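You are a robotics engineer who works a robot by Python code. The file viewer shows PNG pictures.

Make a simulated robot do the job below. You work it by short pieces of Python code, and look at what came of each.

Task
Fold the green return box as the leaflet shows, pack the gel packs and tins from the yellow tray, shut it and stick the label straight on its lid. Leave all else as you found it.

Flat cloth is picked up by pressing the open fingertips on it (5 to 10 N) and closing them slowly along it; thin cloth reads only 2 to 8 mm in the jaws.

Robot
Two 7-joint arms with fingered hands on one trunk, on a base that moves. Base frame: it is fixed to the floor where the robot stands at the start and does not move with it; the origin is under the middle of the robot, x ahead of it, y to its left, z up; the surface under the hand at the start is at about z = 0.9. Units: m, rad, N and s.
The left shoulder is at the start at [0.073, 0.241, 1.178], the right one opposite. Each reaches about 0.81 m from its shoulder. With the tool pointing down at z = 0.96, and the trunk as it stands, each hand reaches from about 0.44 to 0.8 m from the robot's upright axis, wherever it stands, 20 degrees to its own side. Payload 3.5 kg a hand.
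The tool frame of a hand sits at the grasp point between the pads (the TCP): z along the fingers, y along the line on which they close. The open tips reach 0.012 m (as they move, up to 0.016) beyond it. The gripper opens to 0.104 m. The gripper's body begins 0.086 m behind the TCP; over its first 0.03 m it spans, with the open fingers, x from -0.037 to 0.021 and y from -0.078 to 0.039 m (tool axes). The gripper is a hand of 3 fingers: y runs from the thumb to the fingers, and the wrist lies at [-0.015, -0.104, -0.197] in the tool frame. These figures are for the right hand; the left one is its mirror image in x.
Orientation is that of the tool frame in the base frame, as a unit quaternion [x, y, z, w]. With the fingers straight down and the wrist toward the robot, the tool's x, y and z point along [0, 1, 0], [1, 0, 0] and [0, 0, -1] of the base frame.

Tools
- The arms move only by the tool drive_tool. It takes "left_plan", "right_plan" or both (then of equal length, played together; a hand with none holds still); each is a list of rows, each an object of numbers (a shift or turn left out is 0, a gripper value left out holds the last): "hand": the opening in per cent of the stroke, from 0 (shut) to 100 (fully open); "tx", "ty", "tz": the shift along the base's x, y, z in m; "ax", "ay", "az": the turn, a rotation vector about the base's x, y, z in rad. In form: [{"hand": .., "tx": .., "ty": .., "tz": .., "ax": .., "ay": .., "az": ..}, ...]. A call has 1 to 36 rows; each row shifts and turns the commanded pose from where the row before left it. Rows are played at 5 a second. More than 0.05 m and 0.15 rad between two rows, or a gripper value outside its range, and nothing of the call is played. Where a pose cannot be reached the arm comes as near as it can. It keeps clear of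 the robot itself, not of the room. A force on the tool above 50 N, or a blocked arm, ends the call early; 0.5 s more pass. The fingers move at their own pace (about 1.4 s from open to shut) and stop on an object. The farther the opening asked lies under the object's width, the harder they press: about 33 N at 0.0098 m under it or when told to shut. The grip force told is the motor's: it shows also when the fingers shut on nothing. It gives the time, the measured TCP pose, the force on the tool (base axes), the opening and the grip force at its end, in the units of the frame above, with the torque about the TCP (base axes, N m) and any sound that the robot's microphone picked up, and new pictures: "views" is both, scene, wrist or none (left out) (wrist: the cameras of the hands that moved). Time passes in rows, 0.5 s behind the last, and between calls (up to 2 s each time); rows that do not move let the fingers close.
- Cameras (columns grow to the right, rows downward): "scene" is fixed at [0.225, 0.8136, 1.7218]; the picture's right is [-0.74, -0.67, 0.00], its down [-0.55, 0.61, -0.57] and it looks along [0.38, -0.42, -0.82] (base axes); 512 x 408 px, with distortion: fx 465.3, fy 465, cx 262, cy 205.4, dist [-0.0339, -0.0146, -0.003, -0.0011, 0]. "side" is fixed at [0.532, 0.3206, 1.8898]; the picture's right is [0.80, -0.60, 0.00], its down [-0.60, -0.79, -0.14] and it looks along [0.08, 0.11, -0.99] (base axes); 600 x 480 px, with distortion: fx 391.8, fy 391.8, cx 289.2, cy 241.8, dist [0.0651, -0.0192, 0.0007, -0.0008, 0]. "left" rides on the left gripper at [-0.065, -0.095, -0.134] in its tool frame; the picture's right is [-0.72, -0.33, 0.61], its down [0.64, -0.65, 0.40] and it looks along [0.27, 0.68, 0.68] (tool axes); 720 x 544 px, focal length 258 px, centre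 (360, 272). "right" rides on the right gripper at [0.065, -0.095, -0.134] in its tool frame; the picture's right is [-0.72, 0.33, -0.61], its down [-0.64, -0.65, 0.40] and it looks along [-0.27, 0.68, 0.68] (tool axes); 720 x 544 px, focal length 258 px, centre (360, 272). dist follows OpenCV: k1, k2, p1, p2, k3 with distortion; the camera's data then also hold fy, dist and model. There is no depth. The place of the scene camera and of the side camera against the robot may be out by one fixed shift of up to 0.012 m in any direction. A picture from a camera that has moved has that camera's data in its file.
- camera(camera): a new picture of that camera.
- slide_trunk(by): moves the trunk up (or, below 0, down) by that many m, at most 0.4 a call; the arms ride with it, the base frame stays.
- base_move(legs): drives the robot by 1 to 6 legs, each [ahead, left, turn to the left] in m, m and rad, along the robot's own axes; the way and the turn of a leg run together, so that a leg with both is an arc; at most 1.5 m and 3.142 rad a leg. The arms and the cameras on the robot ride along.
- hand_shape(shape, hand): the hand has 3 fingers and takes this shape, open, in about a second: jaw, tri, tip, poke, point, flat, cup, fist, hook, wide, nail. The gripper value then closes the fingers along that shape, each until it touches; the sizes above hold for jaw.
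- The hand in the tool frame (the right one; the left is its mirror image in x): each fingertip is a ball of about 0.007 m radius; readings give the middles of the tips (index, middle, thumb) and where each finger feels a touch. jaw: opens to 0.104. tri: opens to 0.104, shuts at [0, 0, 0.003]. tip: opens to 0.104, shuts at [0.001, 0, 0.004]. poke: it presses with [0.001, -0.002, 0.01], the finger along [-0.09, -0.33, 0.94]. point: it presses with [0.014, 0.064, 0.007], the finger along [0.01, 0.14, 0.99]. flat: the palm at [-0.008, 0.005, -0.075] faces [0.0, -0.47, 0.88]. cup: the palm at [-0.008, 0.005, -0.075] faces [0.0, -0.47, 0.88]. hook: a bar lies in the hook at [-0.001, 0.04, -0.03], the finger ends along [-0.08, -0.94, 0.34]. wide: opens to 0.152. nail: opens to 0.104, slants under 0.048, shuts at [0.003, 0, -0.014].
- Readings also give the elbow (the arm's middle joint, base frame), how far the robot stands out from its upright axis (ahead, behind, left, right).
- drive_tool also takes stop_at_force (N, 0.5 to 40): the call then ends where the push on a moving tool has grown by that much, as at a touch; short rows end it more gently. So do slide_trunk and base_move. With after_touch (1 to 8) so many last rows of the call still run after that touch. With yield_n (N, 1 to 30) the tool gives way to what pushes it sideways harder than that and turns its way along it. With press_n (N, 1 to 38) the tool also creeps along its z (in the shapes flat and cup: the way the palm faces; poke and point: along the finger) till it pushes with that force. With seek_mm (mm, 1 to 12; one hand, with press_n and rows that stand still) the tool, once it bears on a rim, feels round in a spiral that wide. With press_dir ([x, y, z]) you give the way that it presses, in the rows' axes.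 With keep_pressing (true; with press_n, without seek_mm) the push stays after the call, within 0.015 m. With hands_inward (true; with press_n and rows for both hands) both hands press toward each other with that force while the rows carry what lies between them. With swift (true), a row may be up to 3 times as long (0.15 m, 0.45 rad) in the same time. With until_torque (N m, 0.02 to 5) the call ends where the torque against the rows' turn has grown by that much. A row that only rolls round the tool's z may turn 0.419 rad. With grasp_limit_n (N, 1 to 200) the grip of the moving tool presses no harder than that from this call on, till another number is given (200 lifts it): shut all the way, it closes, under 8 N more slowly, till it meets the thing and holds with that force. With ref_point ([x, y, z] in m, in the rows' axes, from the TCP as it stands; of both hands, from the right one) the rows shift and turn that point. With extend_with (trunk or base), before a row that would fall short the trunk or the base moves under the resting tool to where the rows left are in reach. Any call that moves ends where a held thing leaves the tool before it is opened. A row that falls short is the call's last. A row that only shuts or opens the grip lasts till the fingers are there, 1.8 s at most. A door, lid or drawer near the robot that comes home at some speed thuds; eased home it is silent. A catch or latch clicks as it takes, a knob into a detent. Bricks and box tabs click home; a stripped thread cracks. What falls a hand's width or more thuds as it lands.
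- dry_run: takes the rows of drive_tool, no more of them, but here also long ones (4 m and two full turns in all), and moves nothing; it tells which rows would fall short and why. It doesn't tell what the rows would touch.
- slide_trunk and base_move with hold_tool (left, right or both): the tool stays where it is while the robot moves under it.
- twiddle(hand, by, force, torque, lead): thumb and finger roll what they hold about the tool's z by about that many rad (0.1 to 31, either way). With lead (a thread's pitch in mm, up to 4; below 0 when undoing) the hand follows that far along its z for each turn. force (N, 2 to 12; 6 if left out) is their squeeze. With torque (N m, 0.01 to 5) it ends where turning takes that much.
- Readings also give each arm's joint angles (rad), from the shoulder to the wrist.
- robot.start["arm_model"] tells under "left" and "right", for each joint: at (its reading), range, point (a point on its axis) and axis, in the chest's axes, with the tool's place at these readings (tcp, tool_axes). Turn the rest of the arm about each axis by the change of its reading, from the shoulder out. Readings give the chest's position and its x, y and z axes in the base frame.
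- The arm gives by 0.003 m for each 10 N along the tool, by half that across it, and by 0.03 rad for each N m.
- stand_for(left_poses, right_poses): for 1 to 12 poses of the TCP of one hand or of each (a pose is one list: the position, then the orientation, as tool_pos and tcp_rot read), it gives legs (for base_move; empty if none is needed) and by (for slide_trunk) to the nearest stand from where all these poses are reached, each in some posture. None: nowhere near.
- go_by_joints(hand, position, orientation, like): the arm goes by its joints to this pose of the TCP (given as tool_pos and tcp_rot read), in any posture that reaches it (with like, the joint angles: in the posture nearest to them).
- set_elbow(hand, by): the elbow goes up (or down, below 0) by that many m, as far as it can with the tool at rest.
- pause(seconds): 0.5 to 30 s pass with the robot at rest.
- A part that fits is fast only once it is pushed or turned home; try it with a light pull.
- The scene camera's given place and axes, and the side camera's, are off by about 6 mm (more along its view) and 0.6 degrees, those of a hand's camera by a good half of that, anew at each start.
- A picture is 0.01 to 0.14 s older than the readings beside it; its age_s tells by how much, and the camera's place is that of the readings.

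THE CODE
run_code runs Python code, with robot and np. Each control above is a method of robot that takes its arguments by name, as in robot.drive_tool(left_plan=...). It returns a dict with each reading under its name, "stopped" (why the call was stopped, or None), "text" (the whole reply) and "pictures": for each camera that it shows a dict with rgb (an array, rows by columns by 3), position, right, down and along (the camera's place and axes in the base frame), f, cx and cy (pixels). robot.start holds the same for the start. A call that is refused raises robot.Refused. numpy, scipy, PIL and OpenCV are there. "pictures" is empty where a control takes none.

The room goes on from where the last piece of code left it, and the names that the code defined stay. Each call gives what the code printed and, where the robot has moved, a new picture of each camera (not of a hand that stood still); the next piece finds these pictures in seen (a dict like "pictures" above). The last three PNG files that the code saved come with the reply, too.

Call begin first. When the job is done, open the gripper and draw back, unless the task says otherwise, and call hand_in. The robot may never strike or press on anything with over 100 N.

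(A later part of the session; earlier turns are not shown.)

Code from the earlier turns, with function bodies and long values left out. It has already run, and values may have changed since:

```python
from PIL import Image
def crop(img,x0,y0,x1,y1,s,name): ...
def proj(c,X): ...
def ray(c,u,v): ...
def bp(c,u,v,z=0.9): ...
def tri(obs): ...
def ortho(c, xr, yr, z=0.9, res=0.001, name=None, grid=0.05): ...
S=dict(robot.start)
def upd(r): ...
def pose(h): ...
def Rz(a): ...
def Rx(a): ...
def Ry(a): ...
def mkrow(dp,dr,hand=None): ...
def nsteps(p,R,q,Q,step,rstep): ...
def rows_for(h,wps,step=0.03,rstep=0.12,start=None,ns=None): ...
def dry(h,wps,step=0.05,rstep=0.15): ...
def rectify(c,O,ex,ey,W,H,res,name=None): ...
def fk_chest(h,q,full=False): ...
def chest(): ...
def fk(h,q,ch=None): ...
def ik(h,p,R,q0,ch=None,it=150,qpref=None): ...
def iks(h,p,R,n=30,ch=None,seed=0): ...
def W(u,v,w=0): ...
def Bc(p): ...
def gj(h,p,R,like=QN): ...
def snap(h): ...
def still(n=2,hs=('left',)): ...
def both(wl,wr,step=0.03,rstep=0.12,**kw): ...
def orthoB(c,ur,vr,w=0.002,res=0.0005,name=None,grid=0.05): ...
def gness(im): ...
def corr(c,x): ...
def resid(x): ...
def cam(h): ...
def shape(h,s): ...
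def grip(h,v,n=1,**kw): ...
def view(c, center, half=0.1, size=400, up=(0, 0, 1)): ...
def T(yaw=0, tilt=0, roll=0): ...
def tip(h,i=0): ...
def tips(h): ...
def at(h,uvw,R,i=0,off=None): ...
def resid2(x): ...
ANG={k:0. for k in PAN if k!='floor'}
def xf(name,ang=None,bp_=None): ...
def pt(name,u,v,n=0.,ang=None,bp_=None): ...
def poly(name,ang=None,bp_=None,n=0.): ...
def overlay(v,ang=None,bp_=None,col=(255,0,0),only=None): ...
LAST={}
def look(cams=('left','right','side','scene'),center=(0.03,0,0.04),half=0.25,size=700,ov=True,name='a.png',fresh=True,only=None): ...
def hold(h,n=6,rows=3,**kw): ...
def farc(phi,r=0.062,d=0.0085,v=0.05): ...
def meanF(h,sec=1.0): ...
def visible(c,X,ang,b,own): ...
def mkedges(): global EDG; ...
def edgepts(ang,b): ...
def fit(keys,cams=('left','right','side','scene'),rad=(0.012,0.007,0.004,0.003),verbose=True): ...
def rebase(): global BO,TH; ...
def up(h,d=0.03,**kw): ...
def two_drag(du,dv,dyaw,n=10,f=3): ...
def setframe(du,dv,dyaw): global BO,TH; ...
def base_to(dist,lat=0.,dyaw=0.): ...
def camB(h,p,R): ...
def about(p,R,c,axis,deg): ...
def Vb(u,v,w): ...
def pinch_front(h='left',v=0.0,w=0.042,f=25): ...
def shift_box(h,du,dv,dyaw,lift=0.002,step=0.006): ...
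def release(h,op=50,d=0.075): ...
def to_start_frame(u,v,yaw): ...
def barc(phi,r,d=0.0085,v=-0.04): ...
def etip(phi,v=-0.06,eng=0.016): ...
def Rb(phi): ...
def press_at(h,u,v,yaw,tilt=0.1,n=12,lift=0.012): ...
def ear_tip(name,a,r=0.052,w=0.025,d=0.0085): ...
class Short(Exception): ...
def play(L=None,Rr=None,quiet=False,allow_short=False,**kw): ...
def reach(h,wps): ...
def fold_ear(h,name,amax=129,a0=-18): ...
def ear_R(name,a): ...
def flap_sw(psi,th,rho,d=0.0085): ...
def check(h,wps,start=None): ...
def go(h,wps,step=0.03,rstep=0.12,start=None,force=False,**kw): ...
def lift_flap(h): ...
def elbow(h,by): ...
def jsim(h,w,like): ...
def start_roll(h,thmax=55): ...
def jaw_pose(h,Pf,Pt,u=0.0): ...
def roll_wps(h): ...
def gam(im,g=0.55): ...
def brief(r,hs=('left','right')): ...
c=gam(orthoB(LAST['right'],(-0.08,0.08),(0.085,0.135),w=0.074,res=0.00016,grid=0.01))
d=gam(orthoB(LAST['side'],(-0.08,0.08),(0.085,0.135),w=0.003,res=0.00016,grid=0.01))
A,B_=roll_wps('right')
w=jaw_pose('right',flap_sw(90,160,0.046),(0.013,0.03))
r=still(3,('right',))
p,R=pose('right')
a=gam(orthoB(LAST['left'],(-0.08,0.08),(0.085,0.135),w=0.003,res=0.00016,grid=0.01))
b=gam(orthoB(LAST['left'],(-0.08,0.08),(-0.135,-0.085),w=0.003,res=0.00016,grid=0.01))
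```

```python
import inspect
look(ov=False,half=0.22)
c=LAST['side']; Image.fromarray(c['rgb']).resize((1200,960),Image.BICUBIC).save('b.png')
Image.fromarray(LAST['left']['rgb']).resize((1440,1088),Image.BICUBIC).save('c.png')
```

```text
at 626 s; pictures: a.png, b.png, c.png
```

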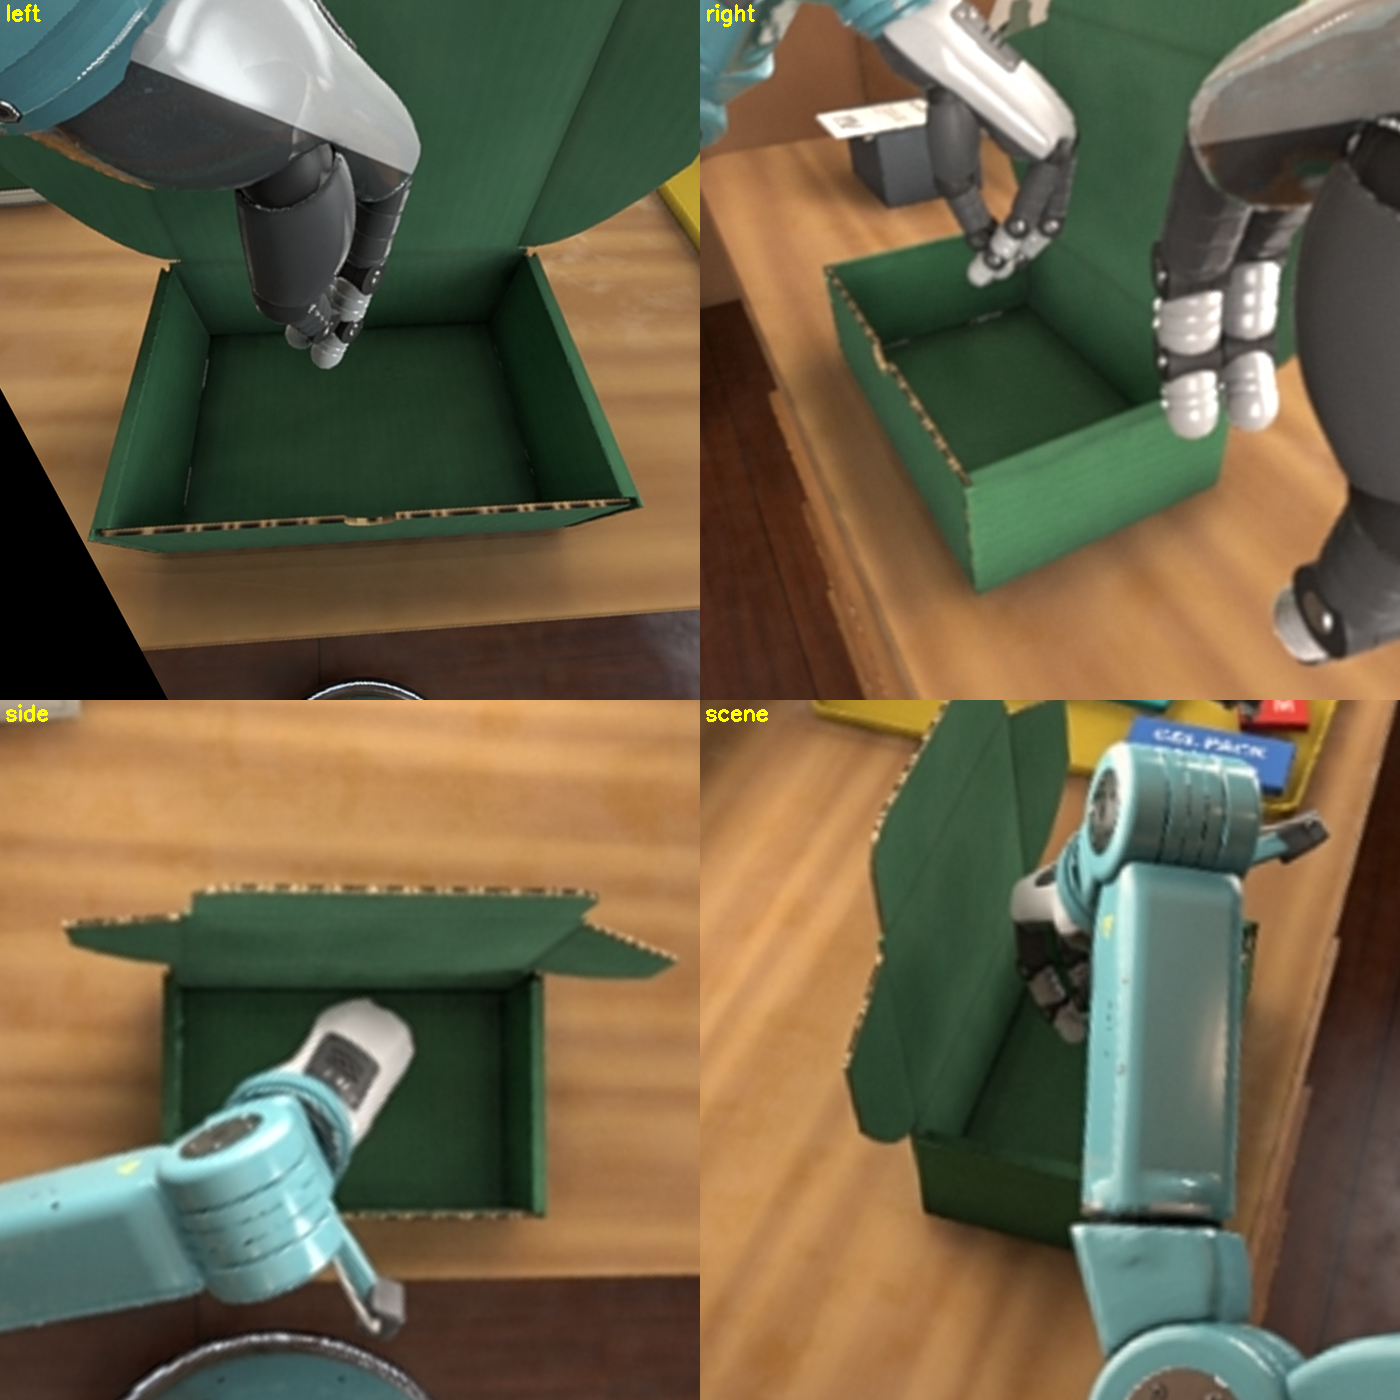

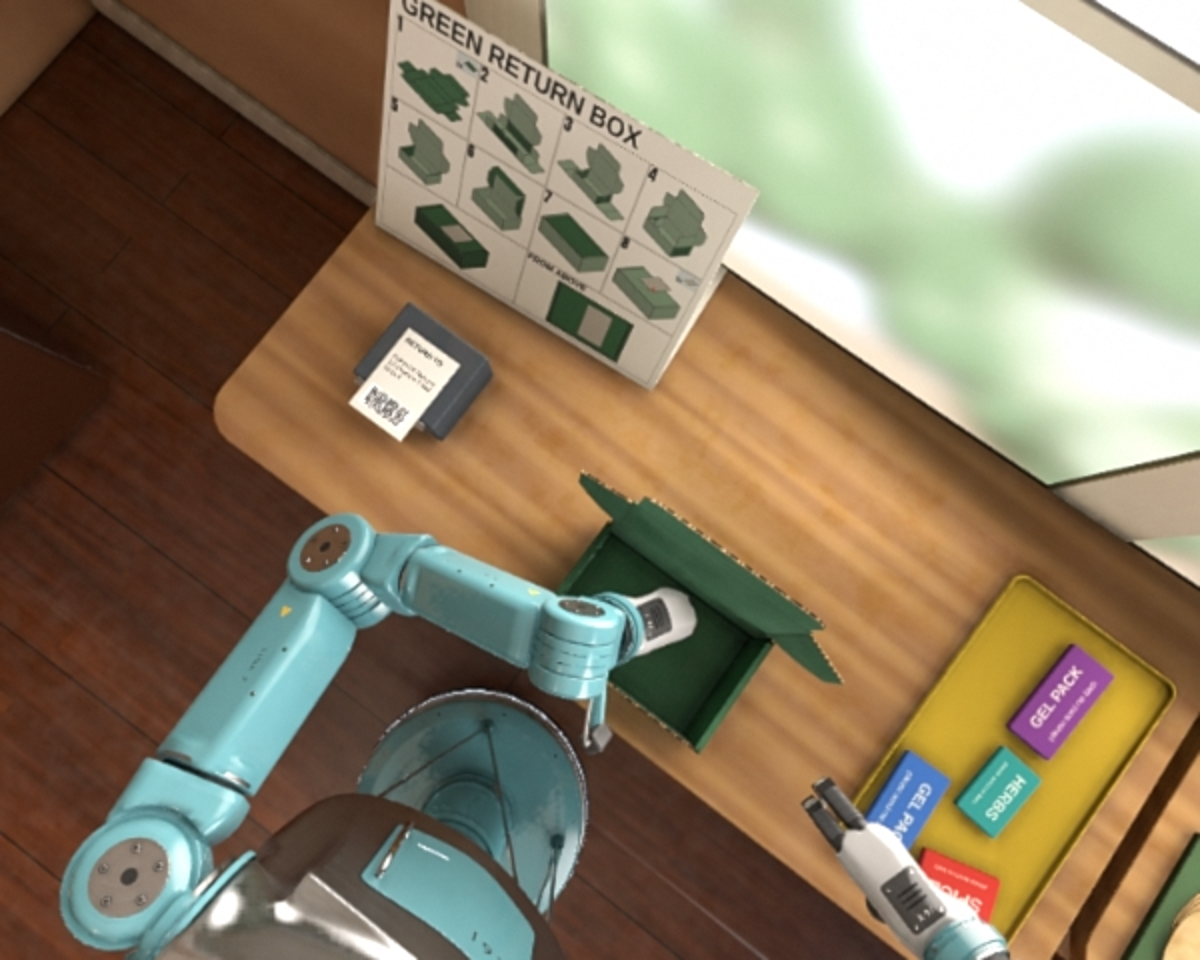

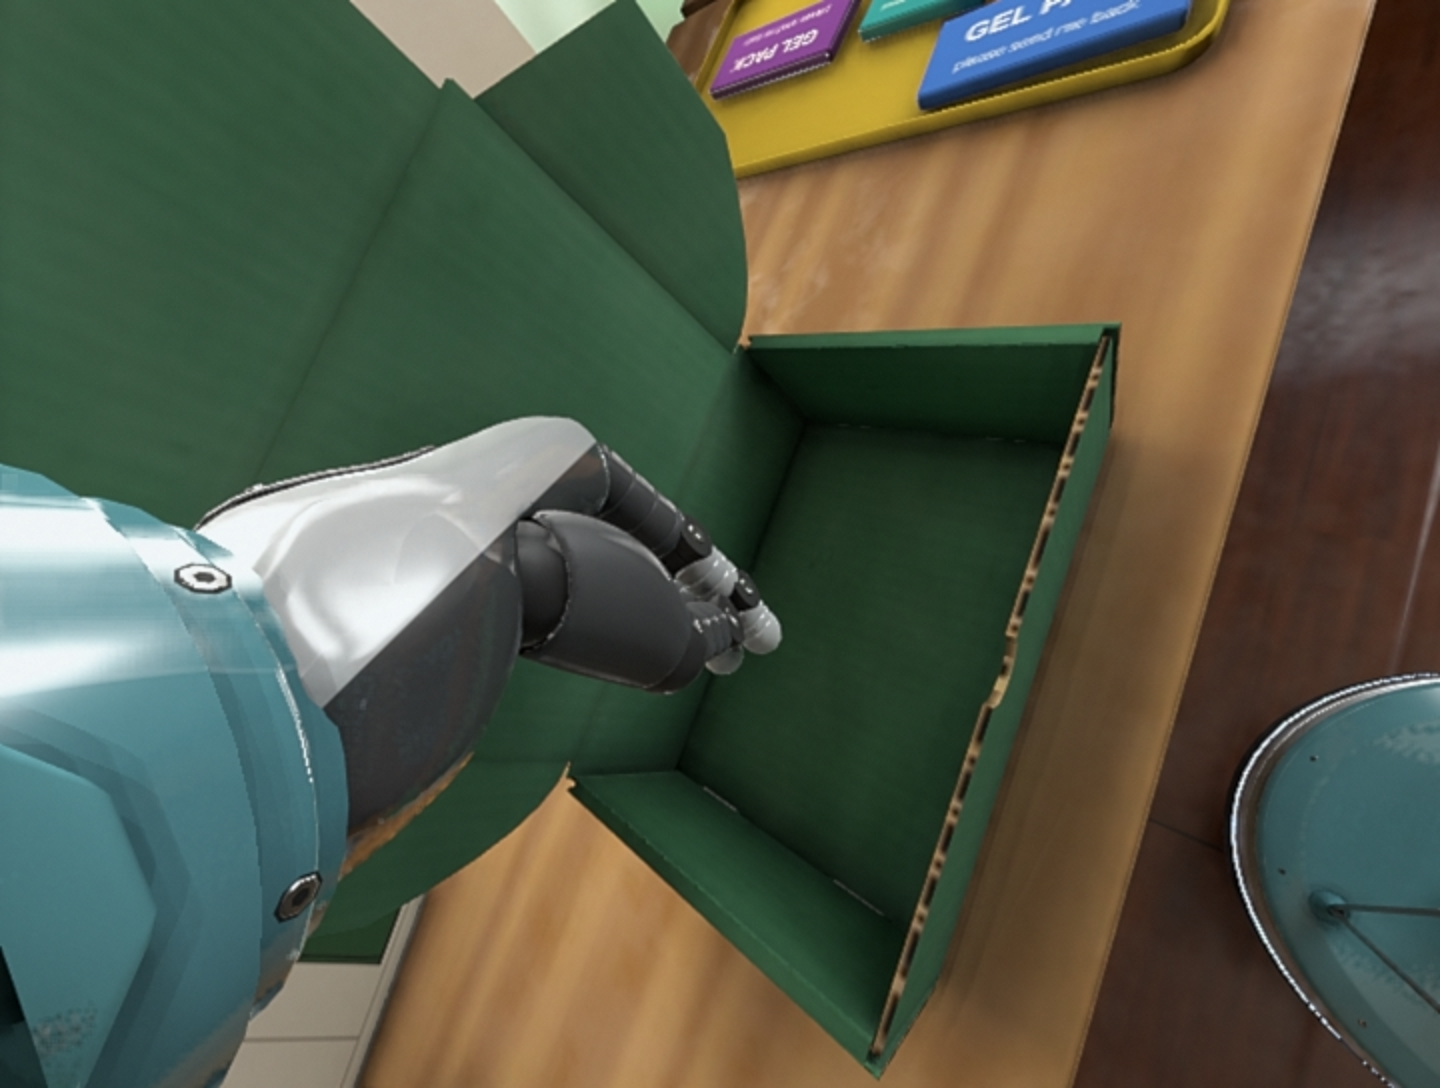

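```python
Rj=T(-np.pi/2,0)
go('left',[(W(0,0.04,0.125),T(-0.9,-0.1)),(W(-0.005,0.110,0.125),Rj,40)],quiet=True)
still(3)
go('left',[(W(-0.005,0.110,0.022),Rj)],step=0.015,stop_at_force=4)
r=grip('left',0,3,grasp_limit_n=200); brief(r,['left'])
r=still(3); brief(r,['left'])
print([Bc(x) for x in tips('left')])
look(ov=False,half=0.15,center=(0,0.1,0.04))
```

```text
t 633.4 stop:  
  left tcp [-0.0051  0.1095  0.022 ] tip [-0.0115  0.0829  0.0166] F [-0.2 -0.5 -0.6] w 0.0407 g 0.0 q [ 1.   0.5 -0.7  1.7  1.4 -1.5 -0.7]  
t 635.5 stop:  
  left tcp [-0.005   0.1095  0.0223] tip [-0.0112  0.106   0.0176] F [ 0.   0.5 -0.2] w 0.0 g 32.4 q [ 1.   0.5 -0.7  1.7  1.4 -1.5 -0.7] touch [[-0.0049, 0.0004, 0.0052], [0.0119, 0.0009, 0.0033], [0.0006, -0.0092, 0.0028]]
t 636.3 stop:  
  left tcp [-0.005   0.1094  0.0224] tip [-0.0112  0.1059  0.0177] F [-0.   0.3 -0.1] w 0.0 g 33.1 q [ 1.   0.5 -0.7  1.7  1.4 -1.5 -0.7] touch [[-0.0063, 0.0004, 0.004], [0.0112, 0.0016, 0.0036], [0.0007, -0.0089, 0.0037]]
[array([-0.5973,  0.0473, -0.8823]), array([-0.5798,  0.041 , -0.8805]), array([-0.5857,  0.0612, -0.8806])]
at 636 s; pictures: scene, left, side, a.png
```

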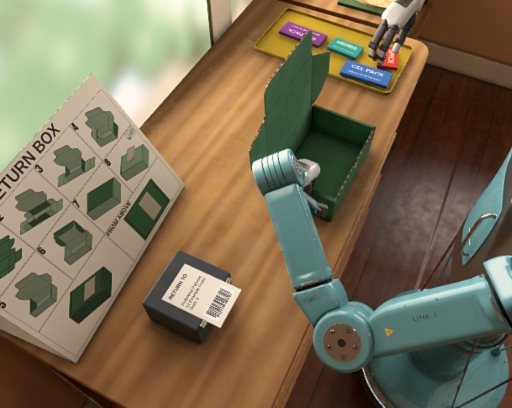

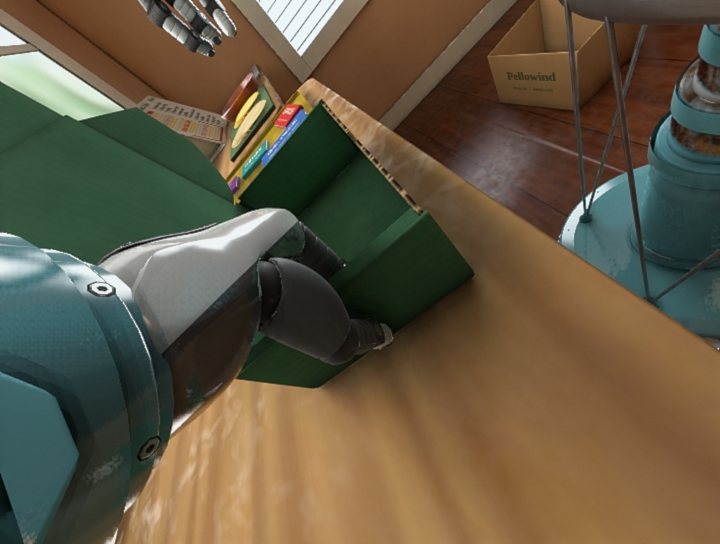

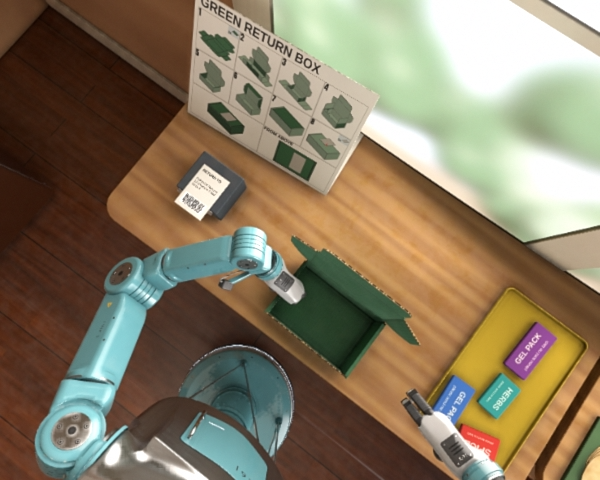

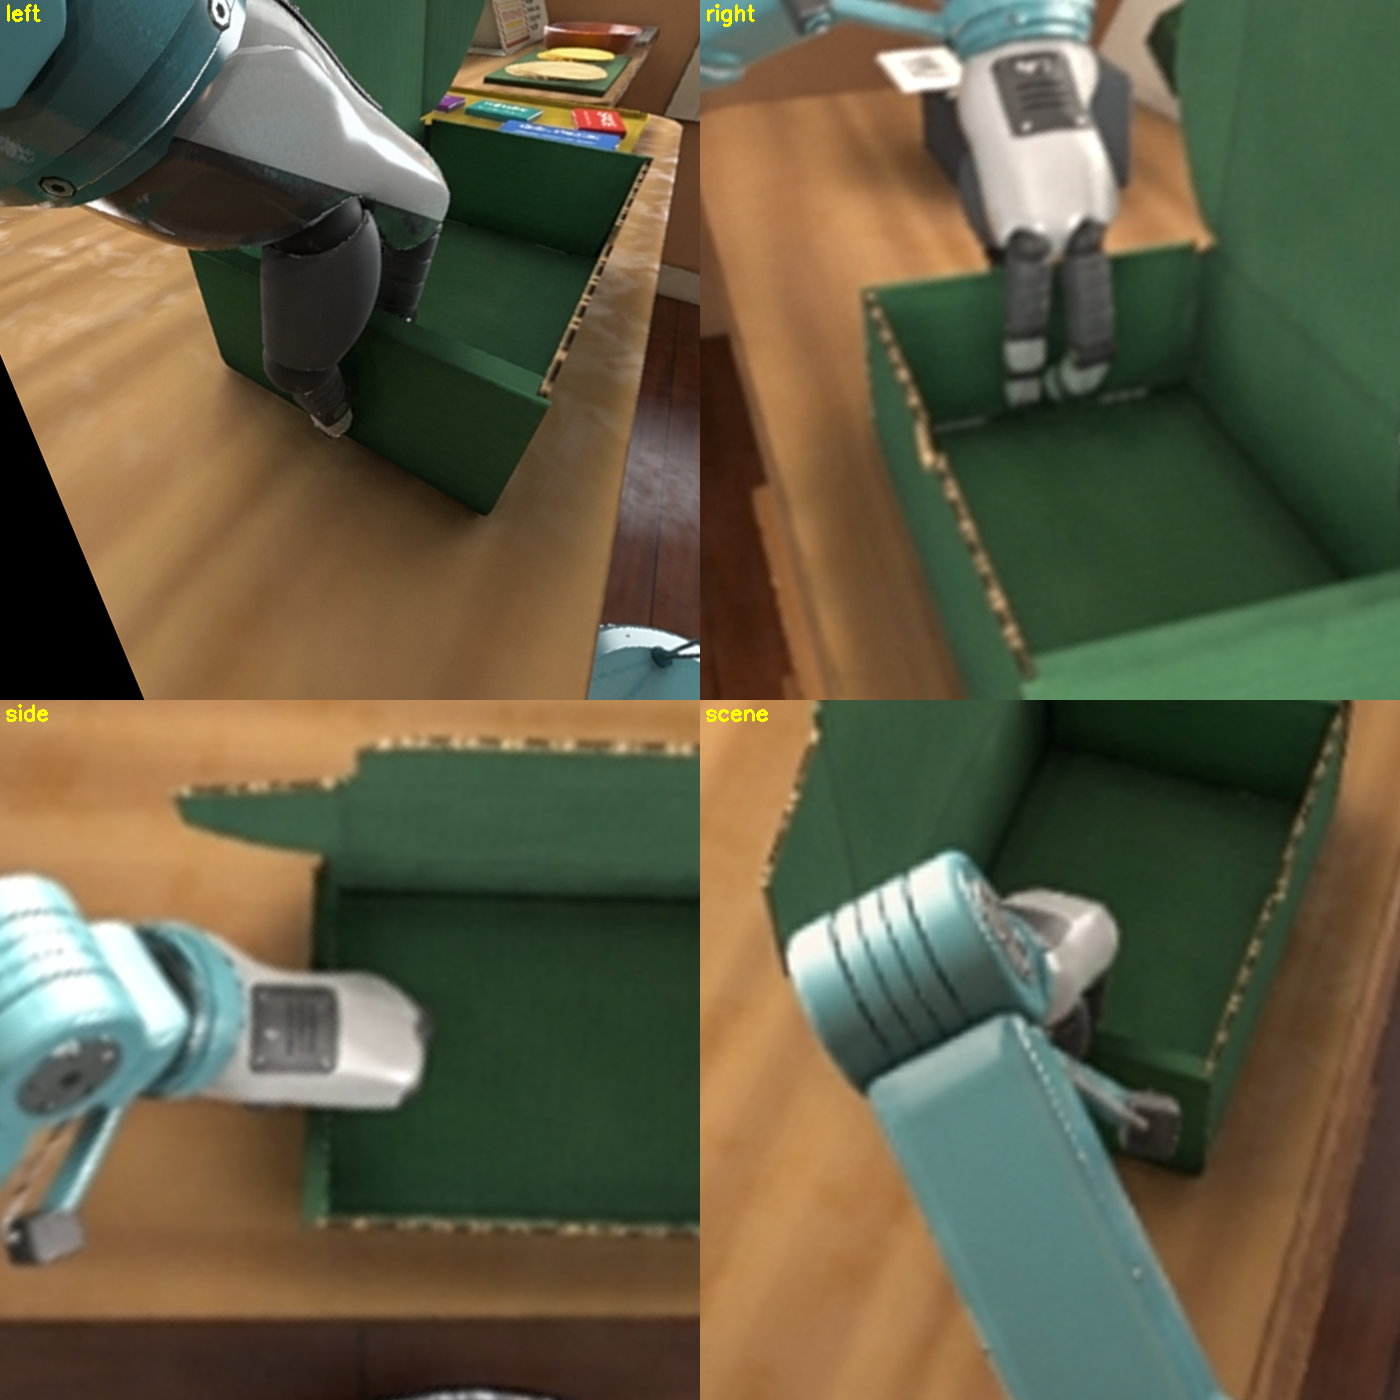

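```python
print(S['left_fingertips'])
print(r['text'])
r=grip('left',30,2); brief(r,['left']); print(S['left_fingertips'])
r=grip('left',0,3,grasp_limit_n=1.5); brief(r,['left']); print(S['left_fingertips'])
r=still(3); brief(r,['left']); print(S['left_fingertips'])
```

```text
[[-0.0062, 0.0035, 0.0047], [0.0123, 0.0046, 0.0028], [0.0011, -0.0131, 0.003]]
time: 636.3
left_tool_pos: [0.5397, 0.3322, 0.9224]
left_tcp_rot: [0.99, 0.143, -0.002, 0.0]
left_force: [-0.1, 0.3, -0.1]
left_mean force: [0.38, -0.14, 0.38]
left_wrist_torque: [-0.01, 0.0, 0.04]
left_width: 0.0
left_grasp_force: 33.1
left_shape: jaw
left_fingertips: [[-0.0062, 0.0035, 0.0047], [0.0123, 0.0046, 0.0028], [0.0011, -0.0131, 0.003]]
left_touch: [[-0.0063, 0.0004, 0.004], [0.0112, 0.0016, 0.0036], [0.0007, -0.0089, 0.0037]]
left_joint angles: [1.03, 0.513, -0.733, 1.684, 1.417, -1.531, -0.705]
left_elbow: [0.2831, 0.5332, 1.0204]
right_tool_pos: [0.5968, -0.0151, 1.0713]
right_tcp_rot: [0.034, 0.998, 0.052, 0.0]
right_force: [0.0, 0.1, -0.1]
right_mean force: [-0.04, 0.09, 0.31]
right_wrist_torque: [-0.04, 0.02, 0.0]
right_width: 0.0459
right_grasp_force: 0.2
right_shape: jaw
right_fingertips: [[0.0063, 0.031, 0.0042], [-0.011, 0.0303, 0.0034], [0.0004, -0.0313, 0.0031]]
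right_joint angles: [1.726, 1.283, -1.297, 1.977, 2.053, -1.166, -0.532]
right_elbow: [0.4341, -0.3513, 1.1864]
left joints allow a turn about the tool's z of: [2.443, -1.745]
trunk travel left (down, up): [-0.271, 0.483]
robot x, y, heading: [0.1074, 0.0978, 0.287]
stands out: [0.549, 0.24, 0.448, 0.59]
chest position: [0.1589, 0.1118, 1.1771]
chest axes: [[0.9471, 0.2828, -0.1516], [-0.2861, 0.9582, 0.0], [0.1452, 0.0434, 0.9884]]
t 637.9 stop:  
  left tcp [-0.0051  0.1095  0.0223] tip [-0.0108  0.0868  0.0181] F [0.7 0.2 0.4] w 0.0326 g 0.0 q [ 1.   0.5 -0.7  1.7  1.4 -1.5 -0.7]  
[[-0.0057, 0.0227, 0.0042], [0.0108, 0.0237, 0.0041], [0.0011, -0.0238, 0.0031]]
t 640.0 stop:  
  left tcp [-0.0051  0.1096  0.0223] tip [-0.011   0.1018  0.0179] F [-0.5 -0.5  0. ] w 0.0078 g 1.2 q [ 1.   0.5 -0.7  1.7  1.4 -1.5 -0.7] touch [[-0.0057, 0.0009, 0.0046], -, [-0.0001, -0.0088, 0.0028]]
[[-0.0059, 0.0078, 0.0044], [0.0113, 0.0081, 0.0029], [-0.0001, -0.0155, 0.004]]
t 640.7 stop:  
  left tcp [-0.005   0.1095  0.0224] tip [-0.0109  0.1017  0.018 ] F [-0.   0.6  0.1] w 0.007 g 1.9 q [ 1.   0.5 -0.7  1.7  1.4 -1.5 -0.7] touch [[-0.0055, 0.001, 0.0044], -, [-0.001, -0.0088, 0.0035]]
[[-0.0059, 0.0078, 0.0044], [0.0113, 0.0081, 0.0029], [-0.0001, -0.0155, 0.004]]
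at 641 s; pictures: scene, left, side
```

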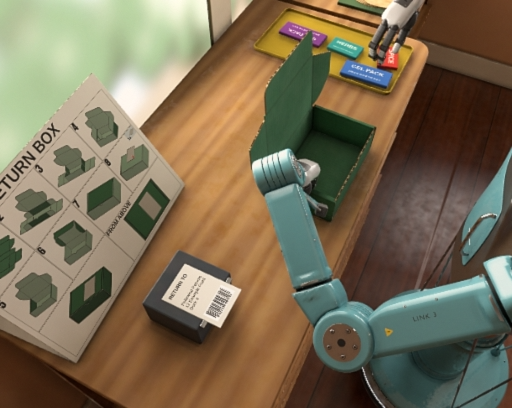

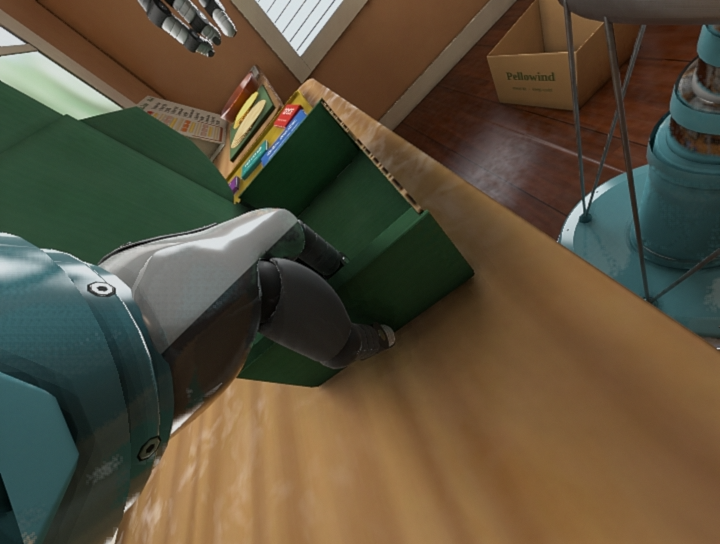

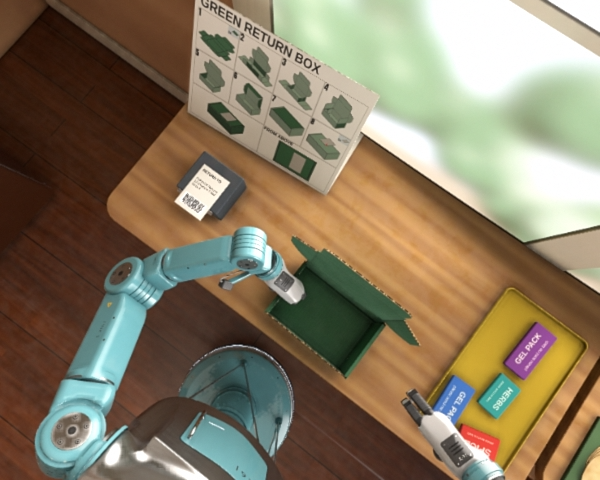

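```python
r=grip('left',35,2,grasp_limit_n=200)
p,R=pose('left')
go('left',[(W(-0.005,0.11,0.115),Rj)],quiet=True)
# camera over the centre line
Rl=T(-0.35,-0.25); co=np.array([-0.065,-0.095,-0.134])
tc=W(-0.005,0.045,0.04); print('cam',Bc(tc+Rl.apply(co)))
go('left',[(W(-0.005,0.06,0.115),T(-0.9,-0.1),0),(W(-0.005,0.045,0.10),Rl)],quiet=True)
still(3)
go('left',[(tc,Rl)],stop_at_force=3)
still(2)
c=LAST['left']=cam('left'); print(Bc(c['position']))
ims=[]
for s in (1,-1):
    v=view(c,W(0,s*0.107,0.006),0.07,700); ims.append(gam(v['rgb']))
Image.fromarray(np.hstack(ims)).save('a.png')
```

```text
cam [-0.0826  0.0041  0.1933]
t 649.8 stop:  
  left tcp [-0.0064  0.0453  0.038 ] tip [-0.0072  0.0376  0.0334] F [ 0.2  0.2 -0.6] w 0.0 g 32.8 q [ 1.3  0.3 -1.1  1.8  0.9 -1.7  0.9]  
[-0.082   0.0046  0.1955]
at 650 s; pictures: scene, left, side, a.png
```

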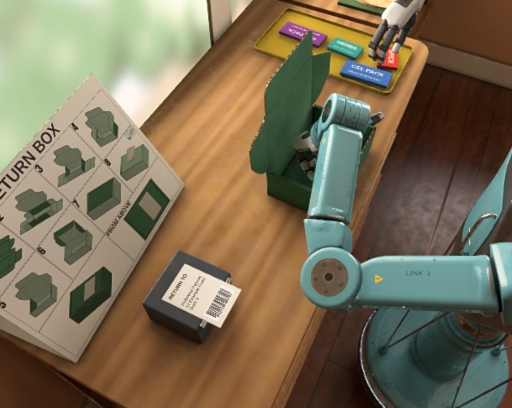

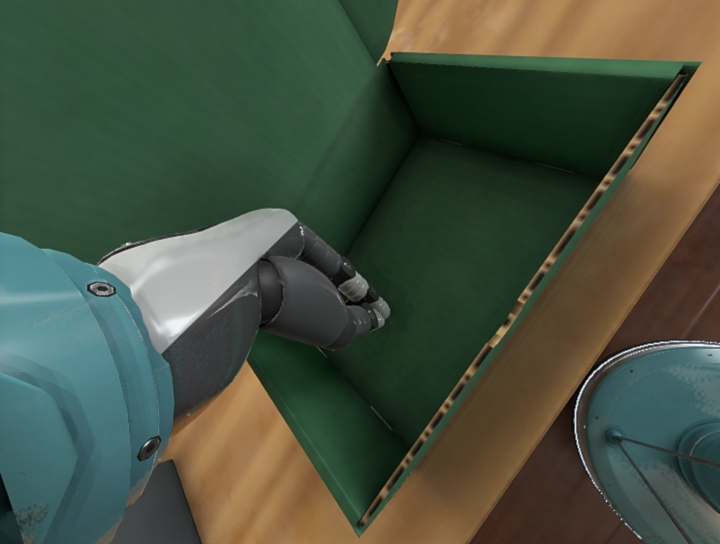

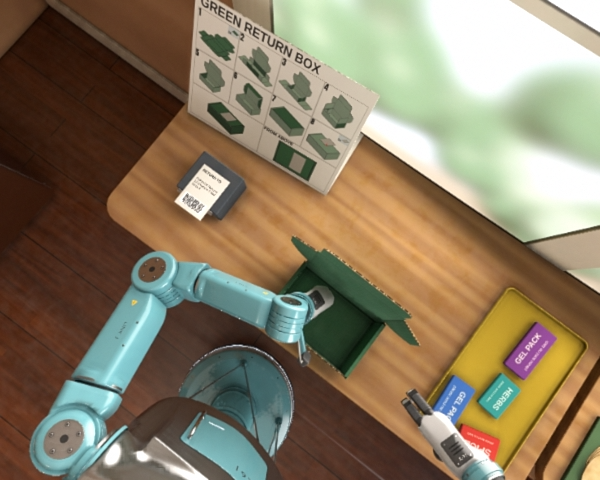

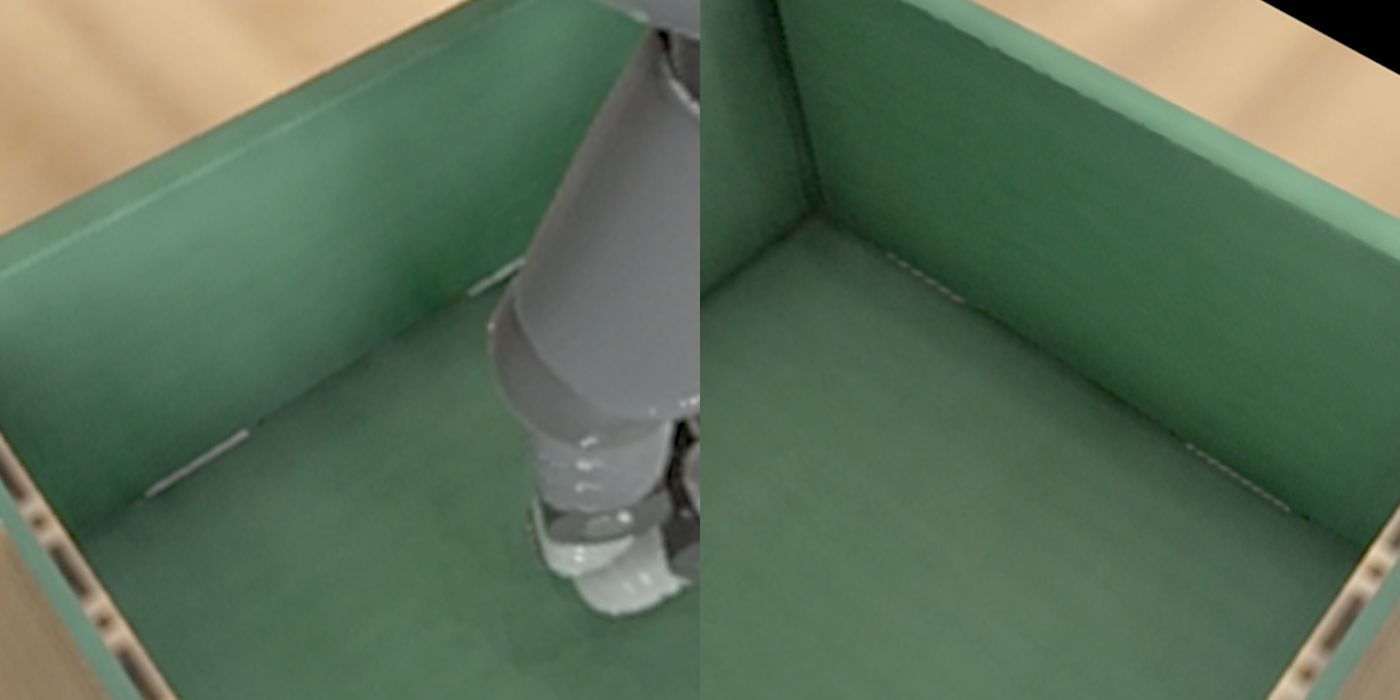

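```python
go('left',[(W(-0.005,0.045,0.11),Rl),(W(-0.005,0.11,0.115),Rj)],quiet=True)
Rk=T(np.pi/2,0)
go('right',[(W(-0.005,-0.110,0.125),Rk,40)],quiet=True); still(3,('right',))
go('right',[(W(-0.005,-0.110,0.022),Rk)],step=0.015,stop_at_force=4)
r=grip('right',0,3,grasp_limit_n=1.5); brief(r,['right']); print(S['right_fingertips'])
r=still(3,('right',)); brief(r,['right']); print(S['right_fingertips'])
grip('right',35,2,grasp_limit_n=200); go('right',[(W(-0.005,-0.110,0.125),Rk)],quiet=True)
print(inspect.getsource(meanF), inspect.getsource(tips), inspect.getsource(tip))
```

```text
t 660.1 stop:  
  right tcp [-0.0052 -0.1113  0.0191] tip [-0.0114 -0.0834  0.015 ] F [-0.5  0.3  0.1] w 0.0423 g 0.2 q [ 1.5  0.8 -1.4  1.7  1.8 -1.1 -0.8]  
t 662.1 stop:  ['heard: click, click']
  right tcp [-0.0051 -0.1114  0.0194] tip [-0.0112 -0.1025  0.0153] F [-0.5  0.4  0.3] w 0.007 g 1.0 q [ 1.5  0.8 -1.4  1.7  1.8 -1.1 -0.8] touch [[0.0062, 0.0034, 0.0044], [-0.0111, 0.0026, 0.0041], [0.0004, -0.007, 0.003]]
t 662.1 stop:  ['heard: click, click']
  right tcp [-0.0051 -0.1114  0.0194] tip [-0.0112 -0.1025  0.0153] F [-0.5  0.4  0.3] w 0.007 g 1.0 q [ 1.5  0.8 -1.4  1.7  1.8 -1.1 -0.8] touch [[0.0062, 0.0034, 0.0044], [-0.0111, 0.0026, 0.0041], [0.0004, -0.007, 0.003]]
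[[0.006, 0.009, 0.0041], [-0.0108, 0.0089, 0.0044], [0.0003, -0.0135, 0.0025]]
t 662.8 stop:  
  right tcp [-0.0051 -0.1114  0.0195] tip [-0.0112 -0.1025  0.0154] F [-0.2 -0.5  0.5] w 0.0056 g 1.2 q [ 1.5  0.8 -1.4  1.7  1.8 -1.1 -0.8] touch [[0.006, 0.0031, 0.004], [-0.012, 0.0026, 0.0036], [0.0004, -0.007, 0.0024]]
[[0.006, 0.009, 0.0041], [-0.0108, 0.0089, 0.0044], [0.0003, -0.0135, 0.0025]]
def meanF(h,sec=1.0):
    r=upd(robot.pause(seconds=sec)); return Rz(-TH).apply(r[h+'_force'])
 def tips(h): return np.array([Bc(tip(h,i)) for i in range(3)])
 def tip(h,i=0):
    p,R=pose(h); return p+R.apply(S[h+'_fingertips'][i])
at 666 s; pictures: scene, right, left, side
```

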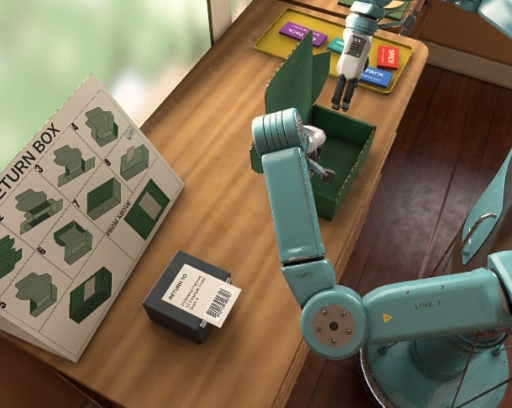

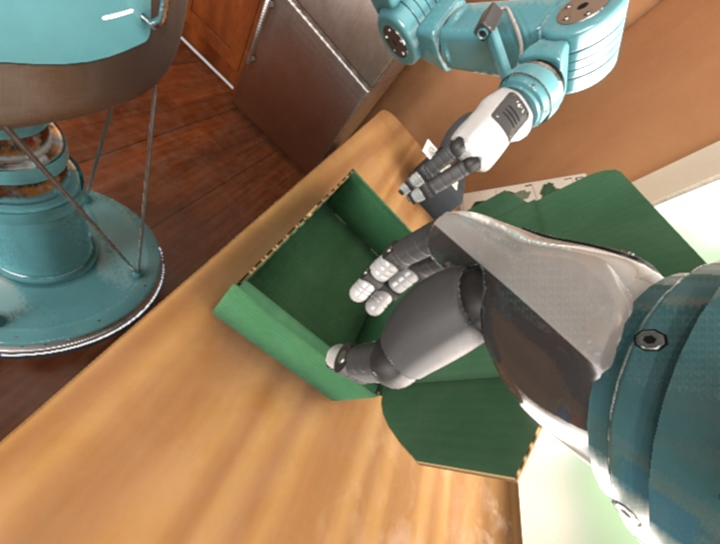

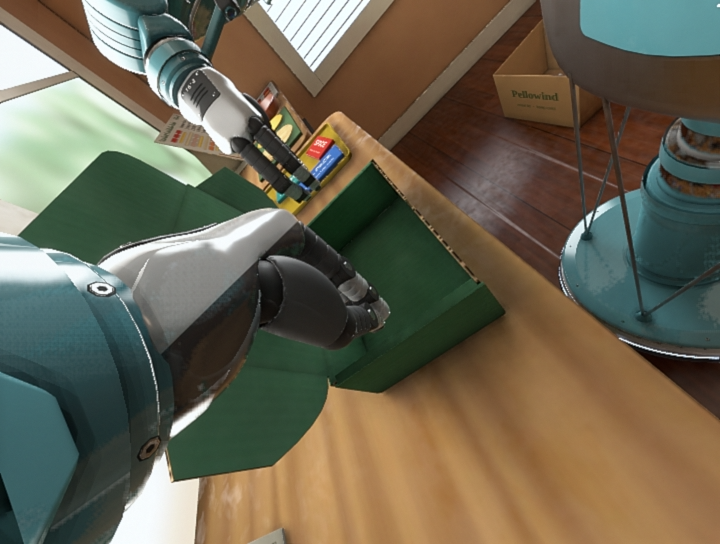

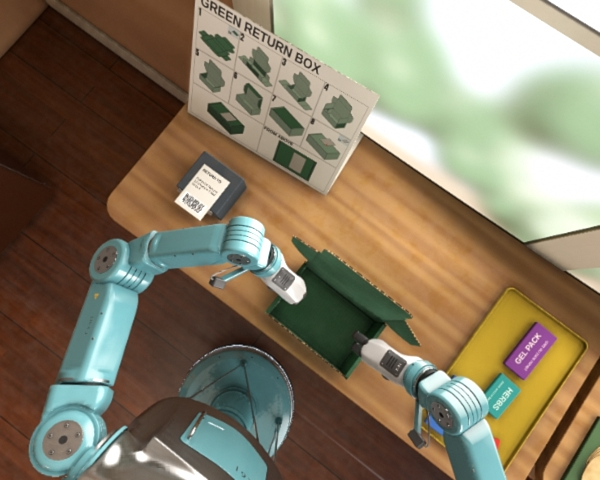

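```python
def tabview(name='a.png'):
    go('left',[(W(-0.005,0.06,0.115),T(-0.9,-0.1),0),(W(-0.005,0.045,0.10),Rl)],quiet=True)
    go('left',[(tc,Rl)],stop_at_force=3,quiet=True)
    still(2)
    c=LAST['left']=cam('left'); print(Bc(c['position']))
    ims=[]
    for s in (1,-1):
        v=view(c,W(0,s*0.107,0.006),0.07,700); ims.append(gam(v['rgb']))
    Image.fromarray(np.hstack(ims)).save(name)
go('right',[(W(-0.03,-0.17,0.15),T(1.3,0))],quiet=True)
tabview()
```

```text
[-0.0797  0.0043  0.199 ]
at 673 s; pictures: scene, right, left, side, a.png
```

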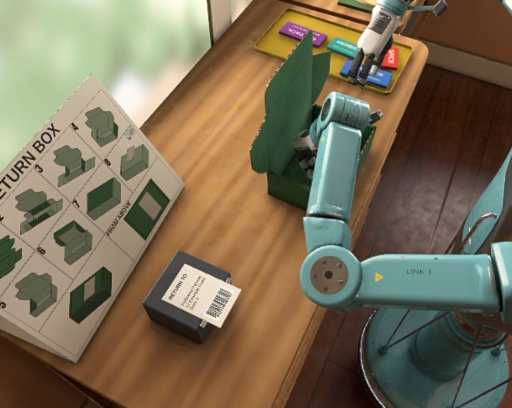

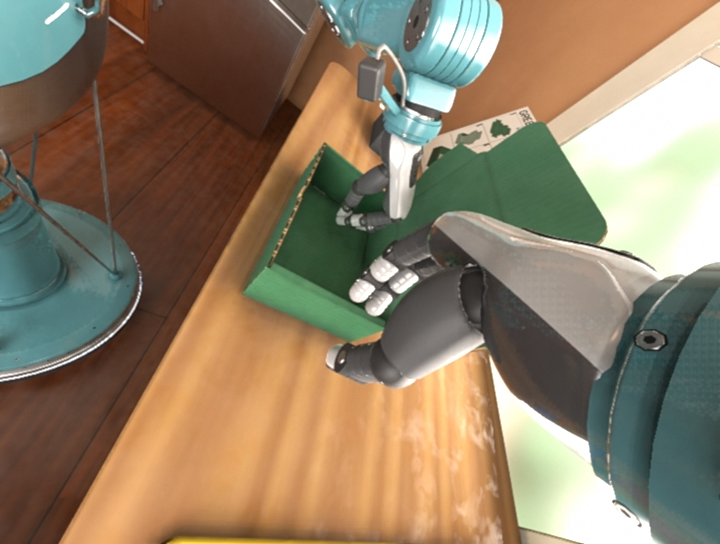

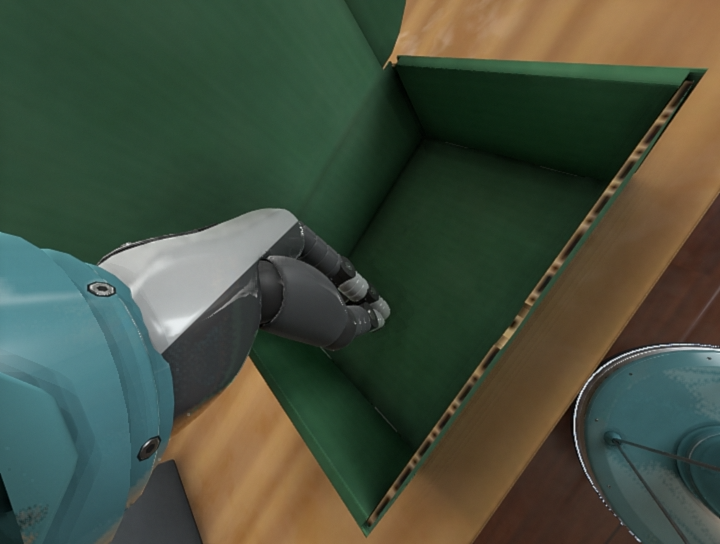

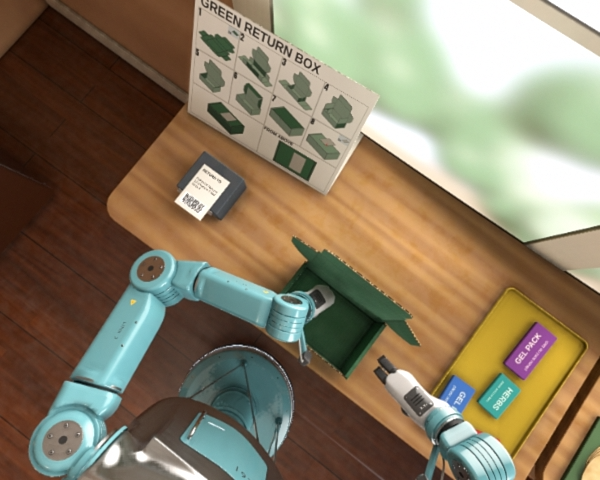

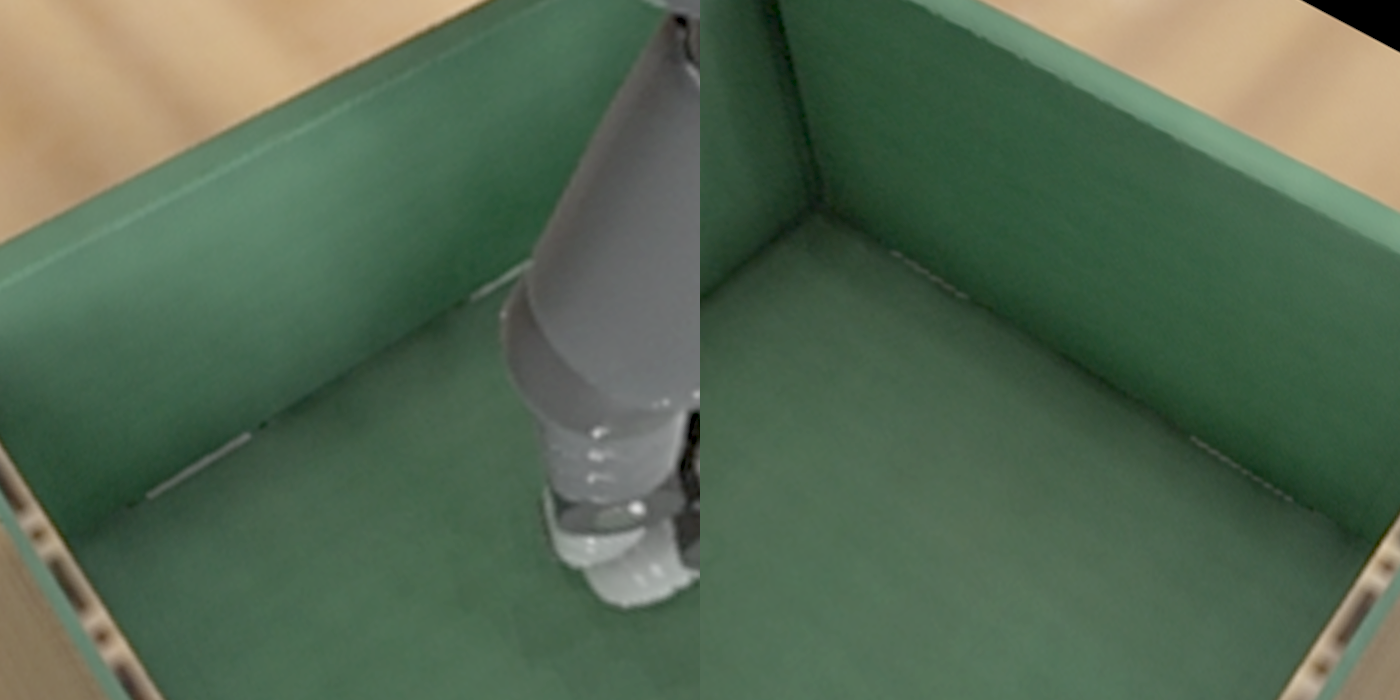

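```python
go('left',[(W(-0.005,0.045,0.11),Rl),(W(-0.005,0.11,0.115),Rj)],quiet=True)
go('right',[(W(-0.005,-0.110,0.125),Rk,25)],quiet=True); still(2,('right',))
go('right',[(W(-0.005,-0.110,0.022),Rk)],step=0.015,stop_at_force=4)
for lim in (1.5,1.5,6):
    r=grip('right',0,3,grasp_limit_n=lim); print('close',lim); brief(r,['right']); print(S['right_fingertips'])
    r=grip('right',22,3); print('open'); brief(r,['right'])
```

```text
t 682.1 stop:  
  right tcp [-0.0067 -0.1125  0.0223] tip [-0.0124 -0.0923  0.0178] F [ 0.4  0.8 -0.9] w 0.025 g 0.0 q [ 1.5  0.8 -1.4  1.7  1.8 -1.1 -0.8]  
close 1.5
t 683.5 stop:  
  right tcp [-0.0067 -0.1126  0.0224] tip [-0.0127 -0.1013  0.0186] F [-0.2  0.5 -0.3] w 0.0057 g 1.4 q [ 1.5  0.8 -1.4  1.7  1.8 -1.1 -0.8] touch [[0.0064, 0.0044, 0.004], [-0.0107, 0.0043, 0.0038], [0.0005, -0.0059, 0.0025]]
[[0.006, 0.0113, 0.0038], [-0.0112, 0.0106, 0.0048], [0.0003, -0.0105, 0.0026]]
open
t 685.3 stop:  
  right tcp [-0.0067 -0.1125  0.0226] tip [-0.0126 -0.0942  0.0182] F [ 0.4 -0.3 -0.2] w 0.0228 g 0.0 q [ 1.5  0.8 -1.4  1.7  1.8 -1.1 -0.8]  
close 1.5
t 686.7 stop:  
  right tcp [-0.0068 -0.1126  0.0227] tip [-0.0133 -0.1052  0.0191] F [-0.5 -0.3 -0.6] w 0.0069 g 1.6 q [ 1.5  0.8 -1.4  1.7  1.8 -1.1 -0.8] touch [[0.006, 0.0024, 0.0037], -, [-0.0001, -0.0074, 0.0023]]
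[[0.0065, 0.0074, 0.0036], [-0.0115, 0.0088, 0.0033], [-0.0005, -0.0151, 0.0026]]
open
t 688.3 stop:  
  right tcp [-0.0068 -0.1125  0.0226] tip [-0.0129 -0.095   0.0182] F [-1.1  0.4 -0.6] w 0.0215 g 0.0 q [ 1.5  0.8 -1.4  1.7  1.8 -1.1 -0.8]  
close 6
t 689.9 stop:  
  right tcp [-0.0066 -0.1127  0.0227] tip [-0.014  -0.1048  0.0189] F [ 0.5 -0.   1.4] w 0.0042 g 5.9 q [ 1.5  0.8 -1.4  1.7  1.8 -1.1 -0.7] touch [[0.0074, 0.0023, 0.0043], [-0.0115, 0.002, 0.0034], [0.0005, -0.0067, 0.0026]]
[[0.0074, 0.0079, 0.0038], [-0.0113, 0.007, 0.0039], [-0.0001, -0.011, 0.0034]]
open
t 691.7 stop:  
  right tcp [-0.0067 -0.1125  0.0226] tip [-0.0125 -0.0935  0.0192] F [ 0.2  0.1 -0.7] w 0.0241 g 0.0 q [ 1.5  0.8 -1.4  1.7  1.8 -1.1 -0.8]
at 692 s; pictures: scene, right, left, side
```

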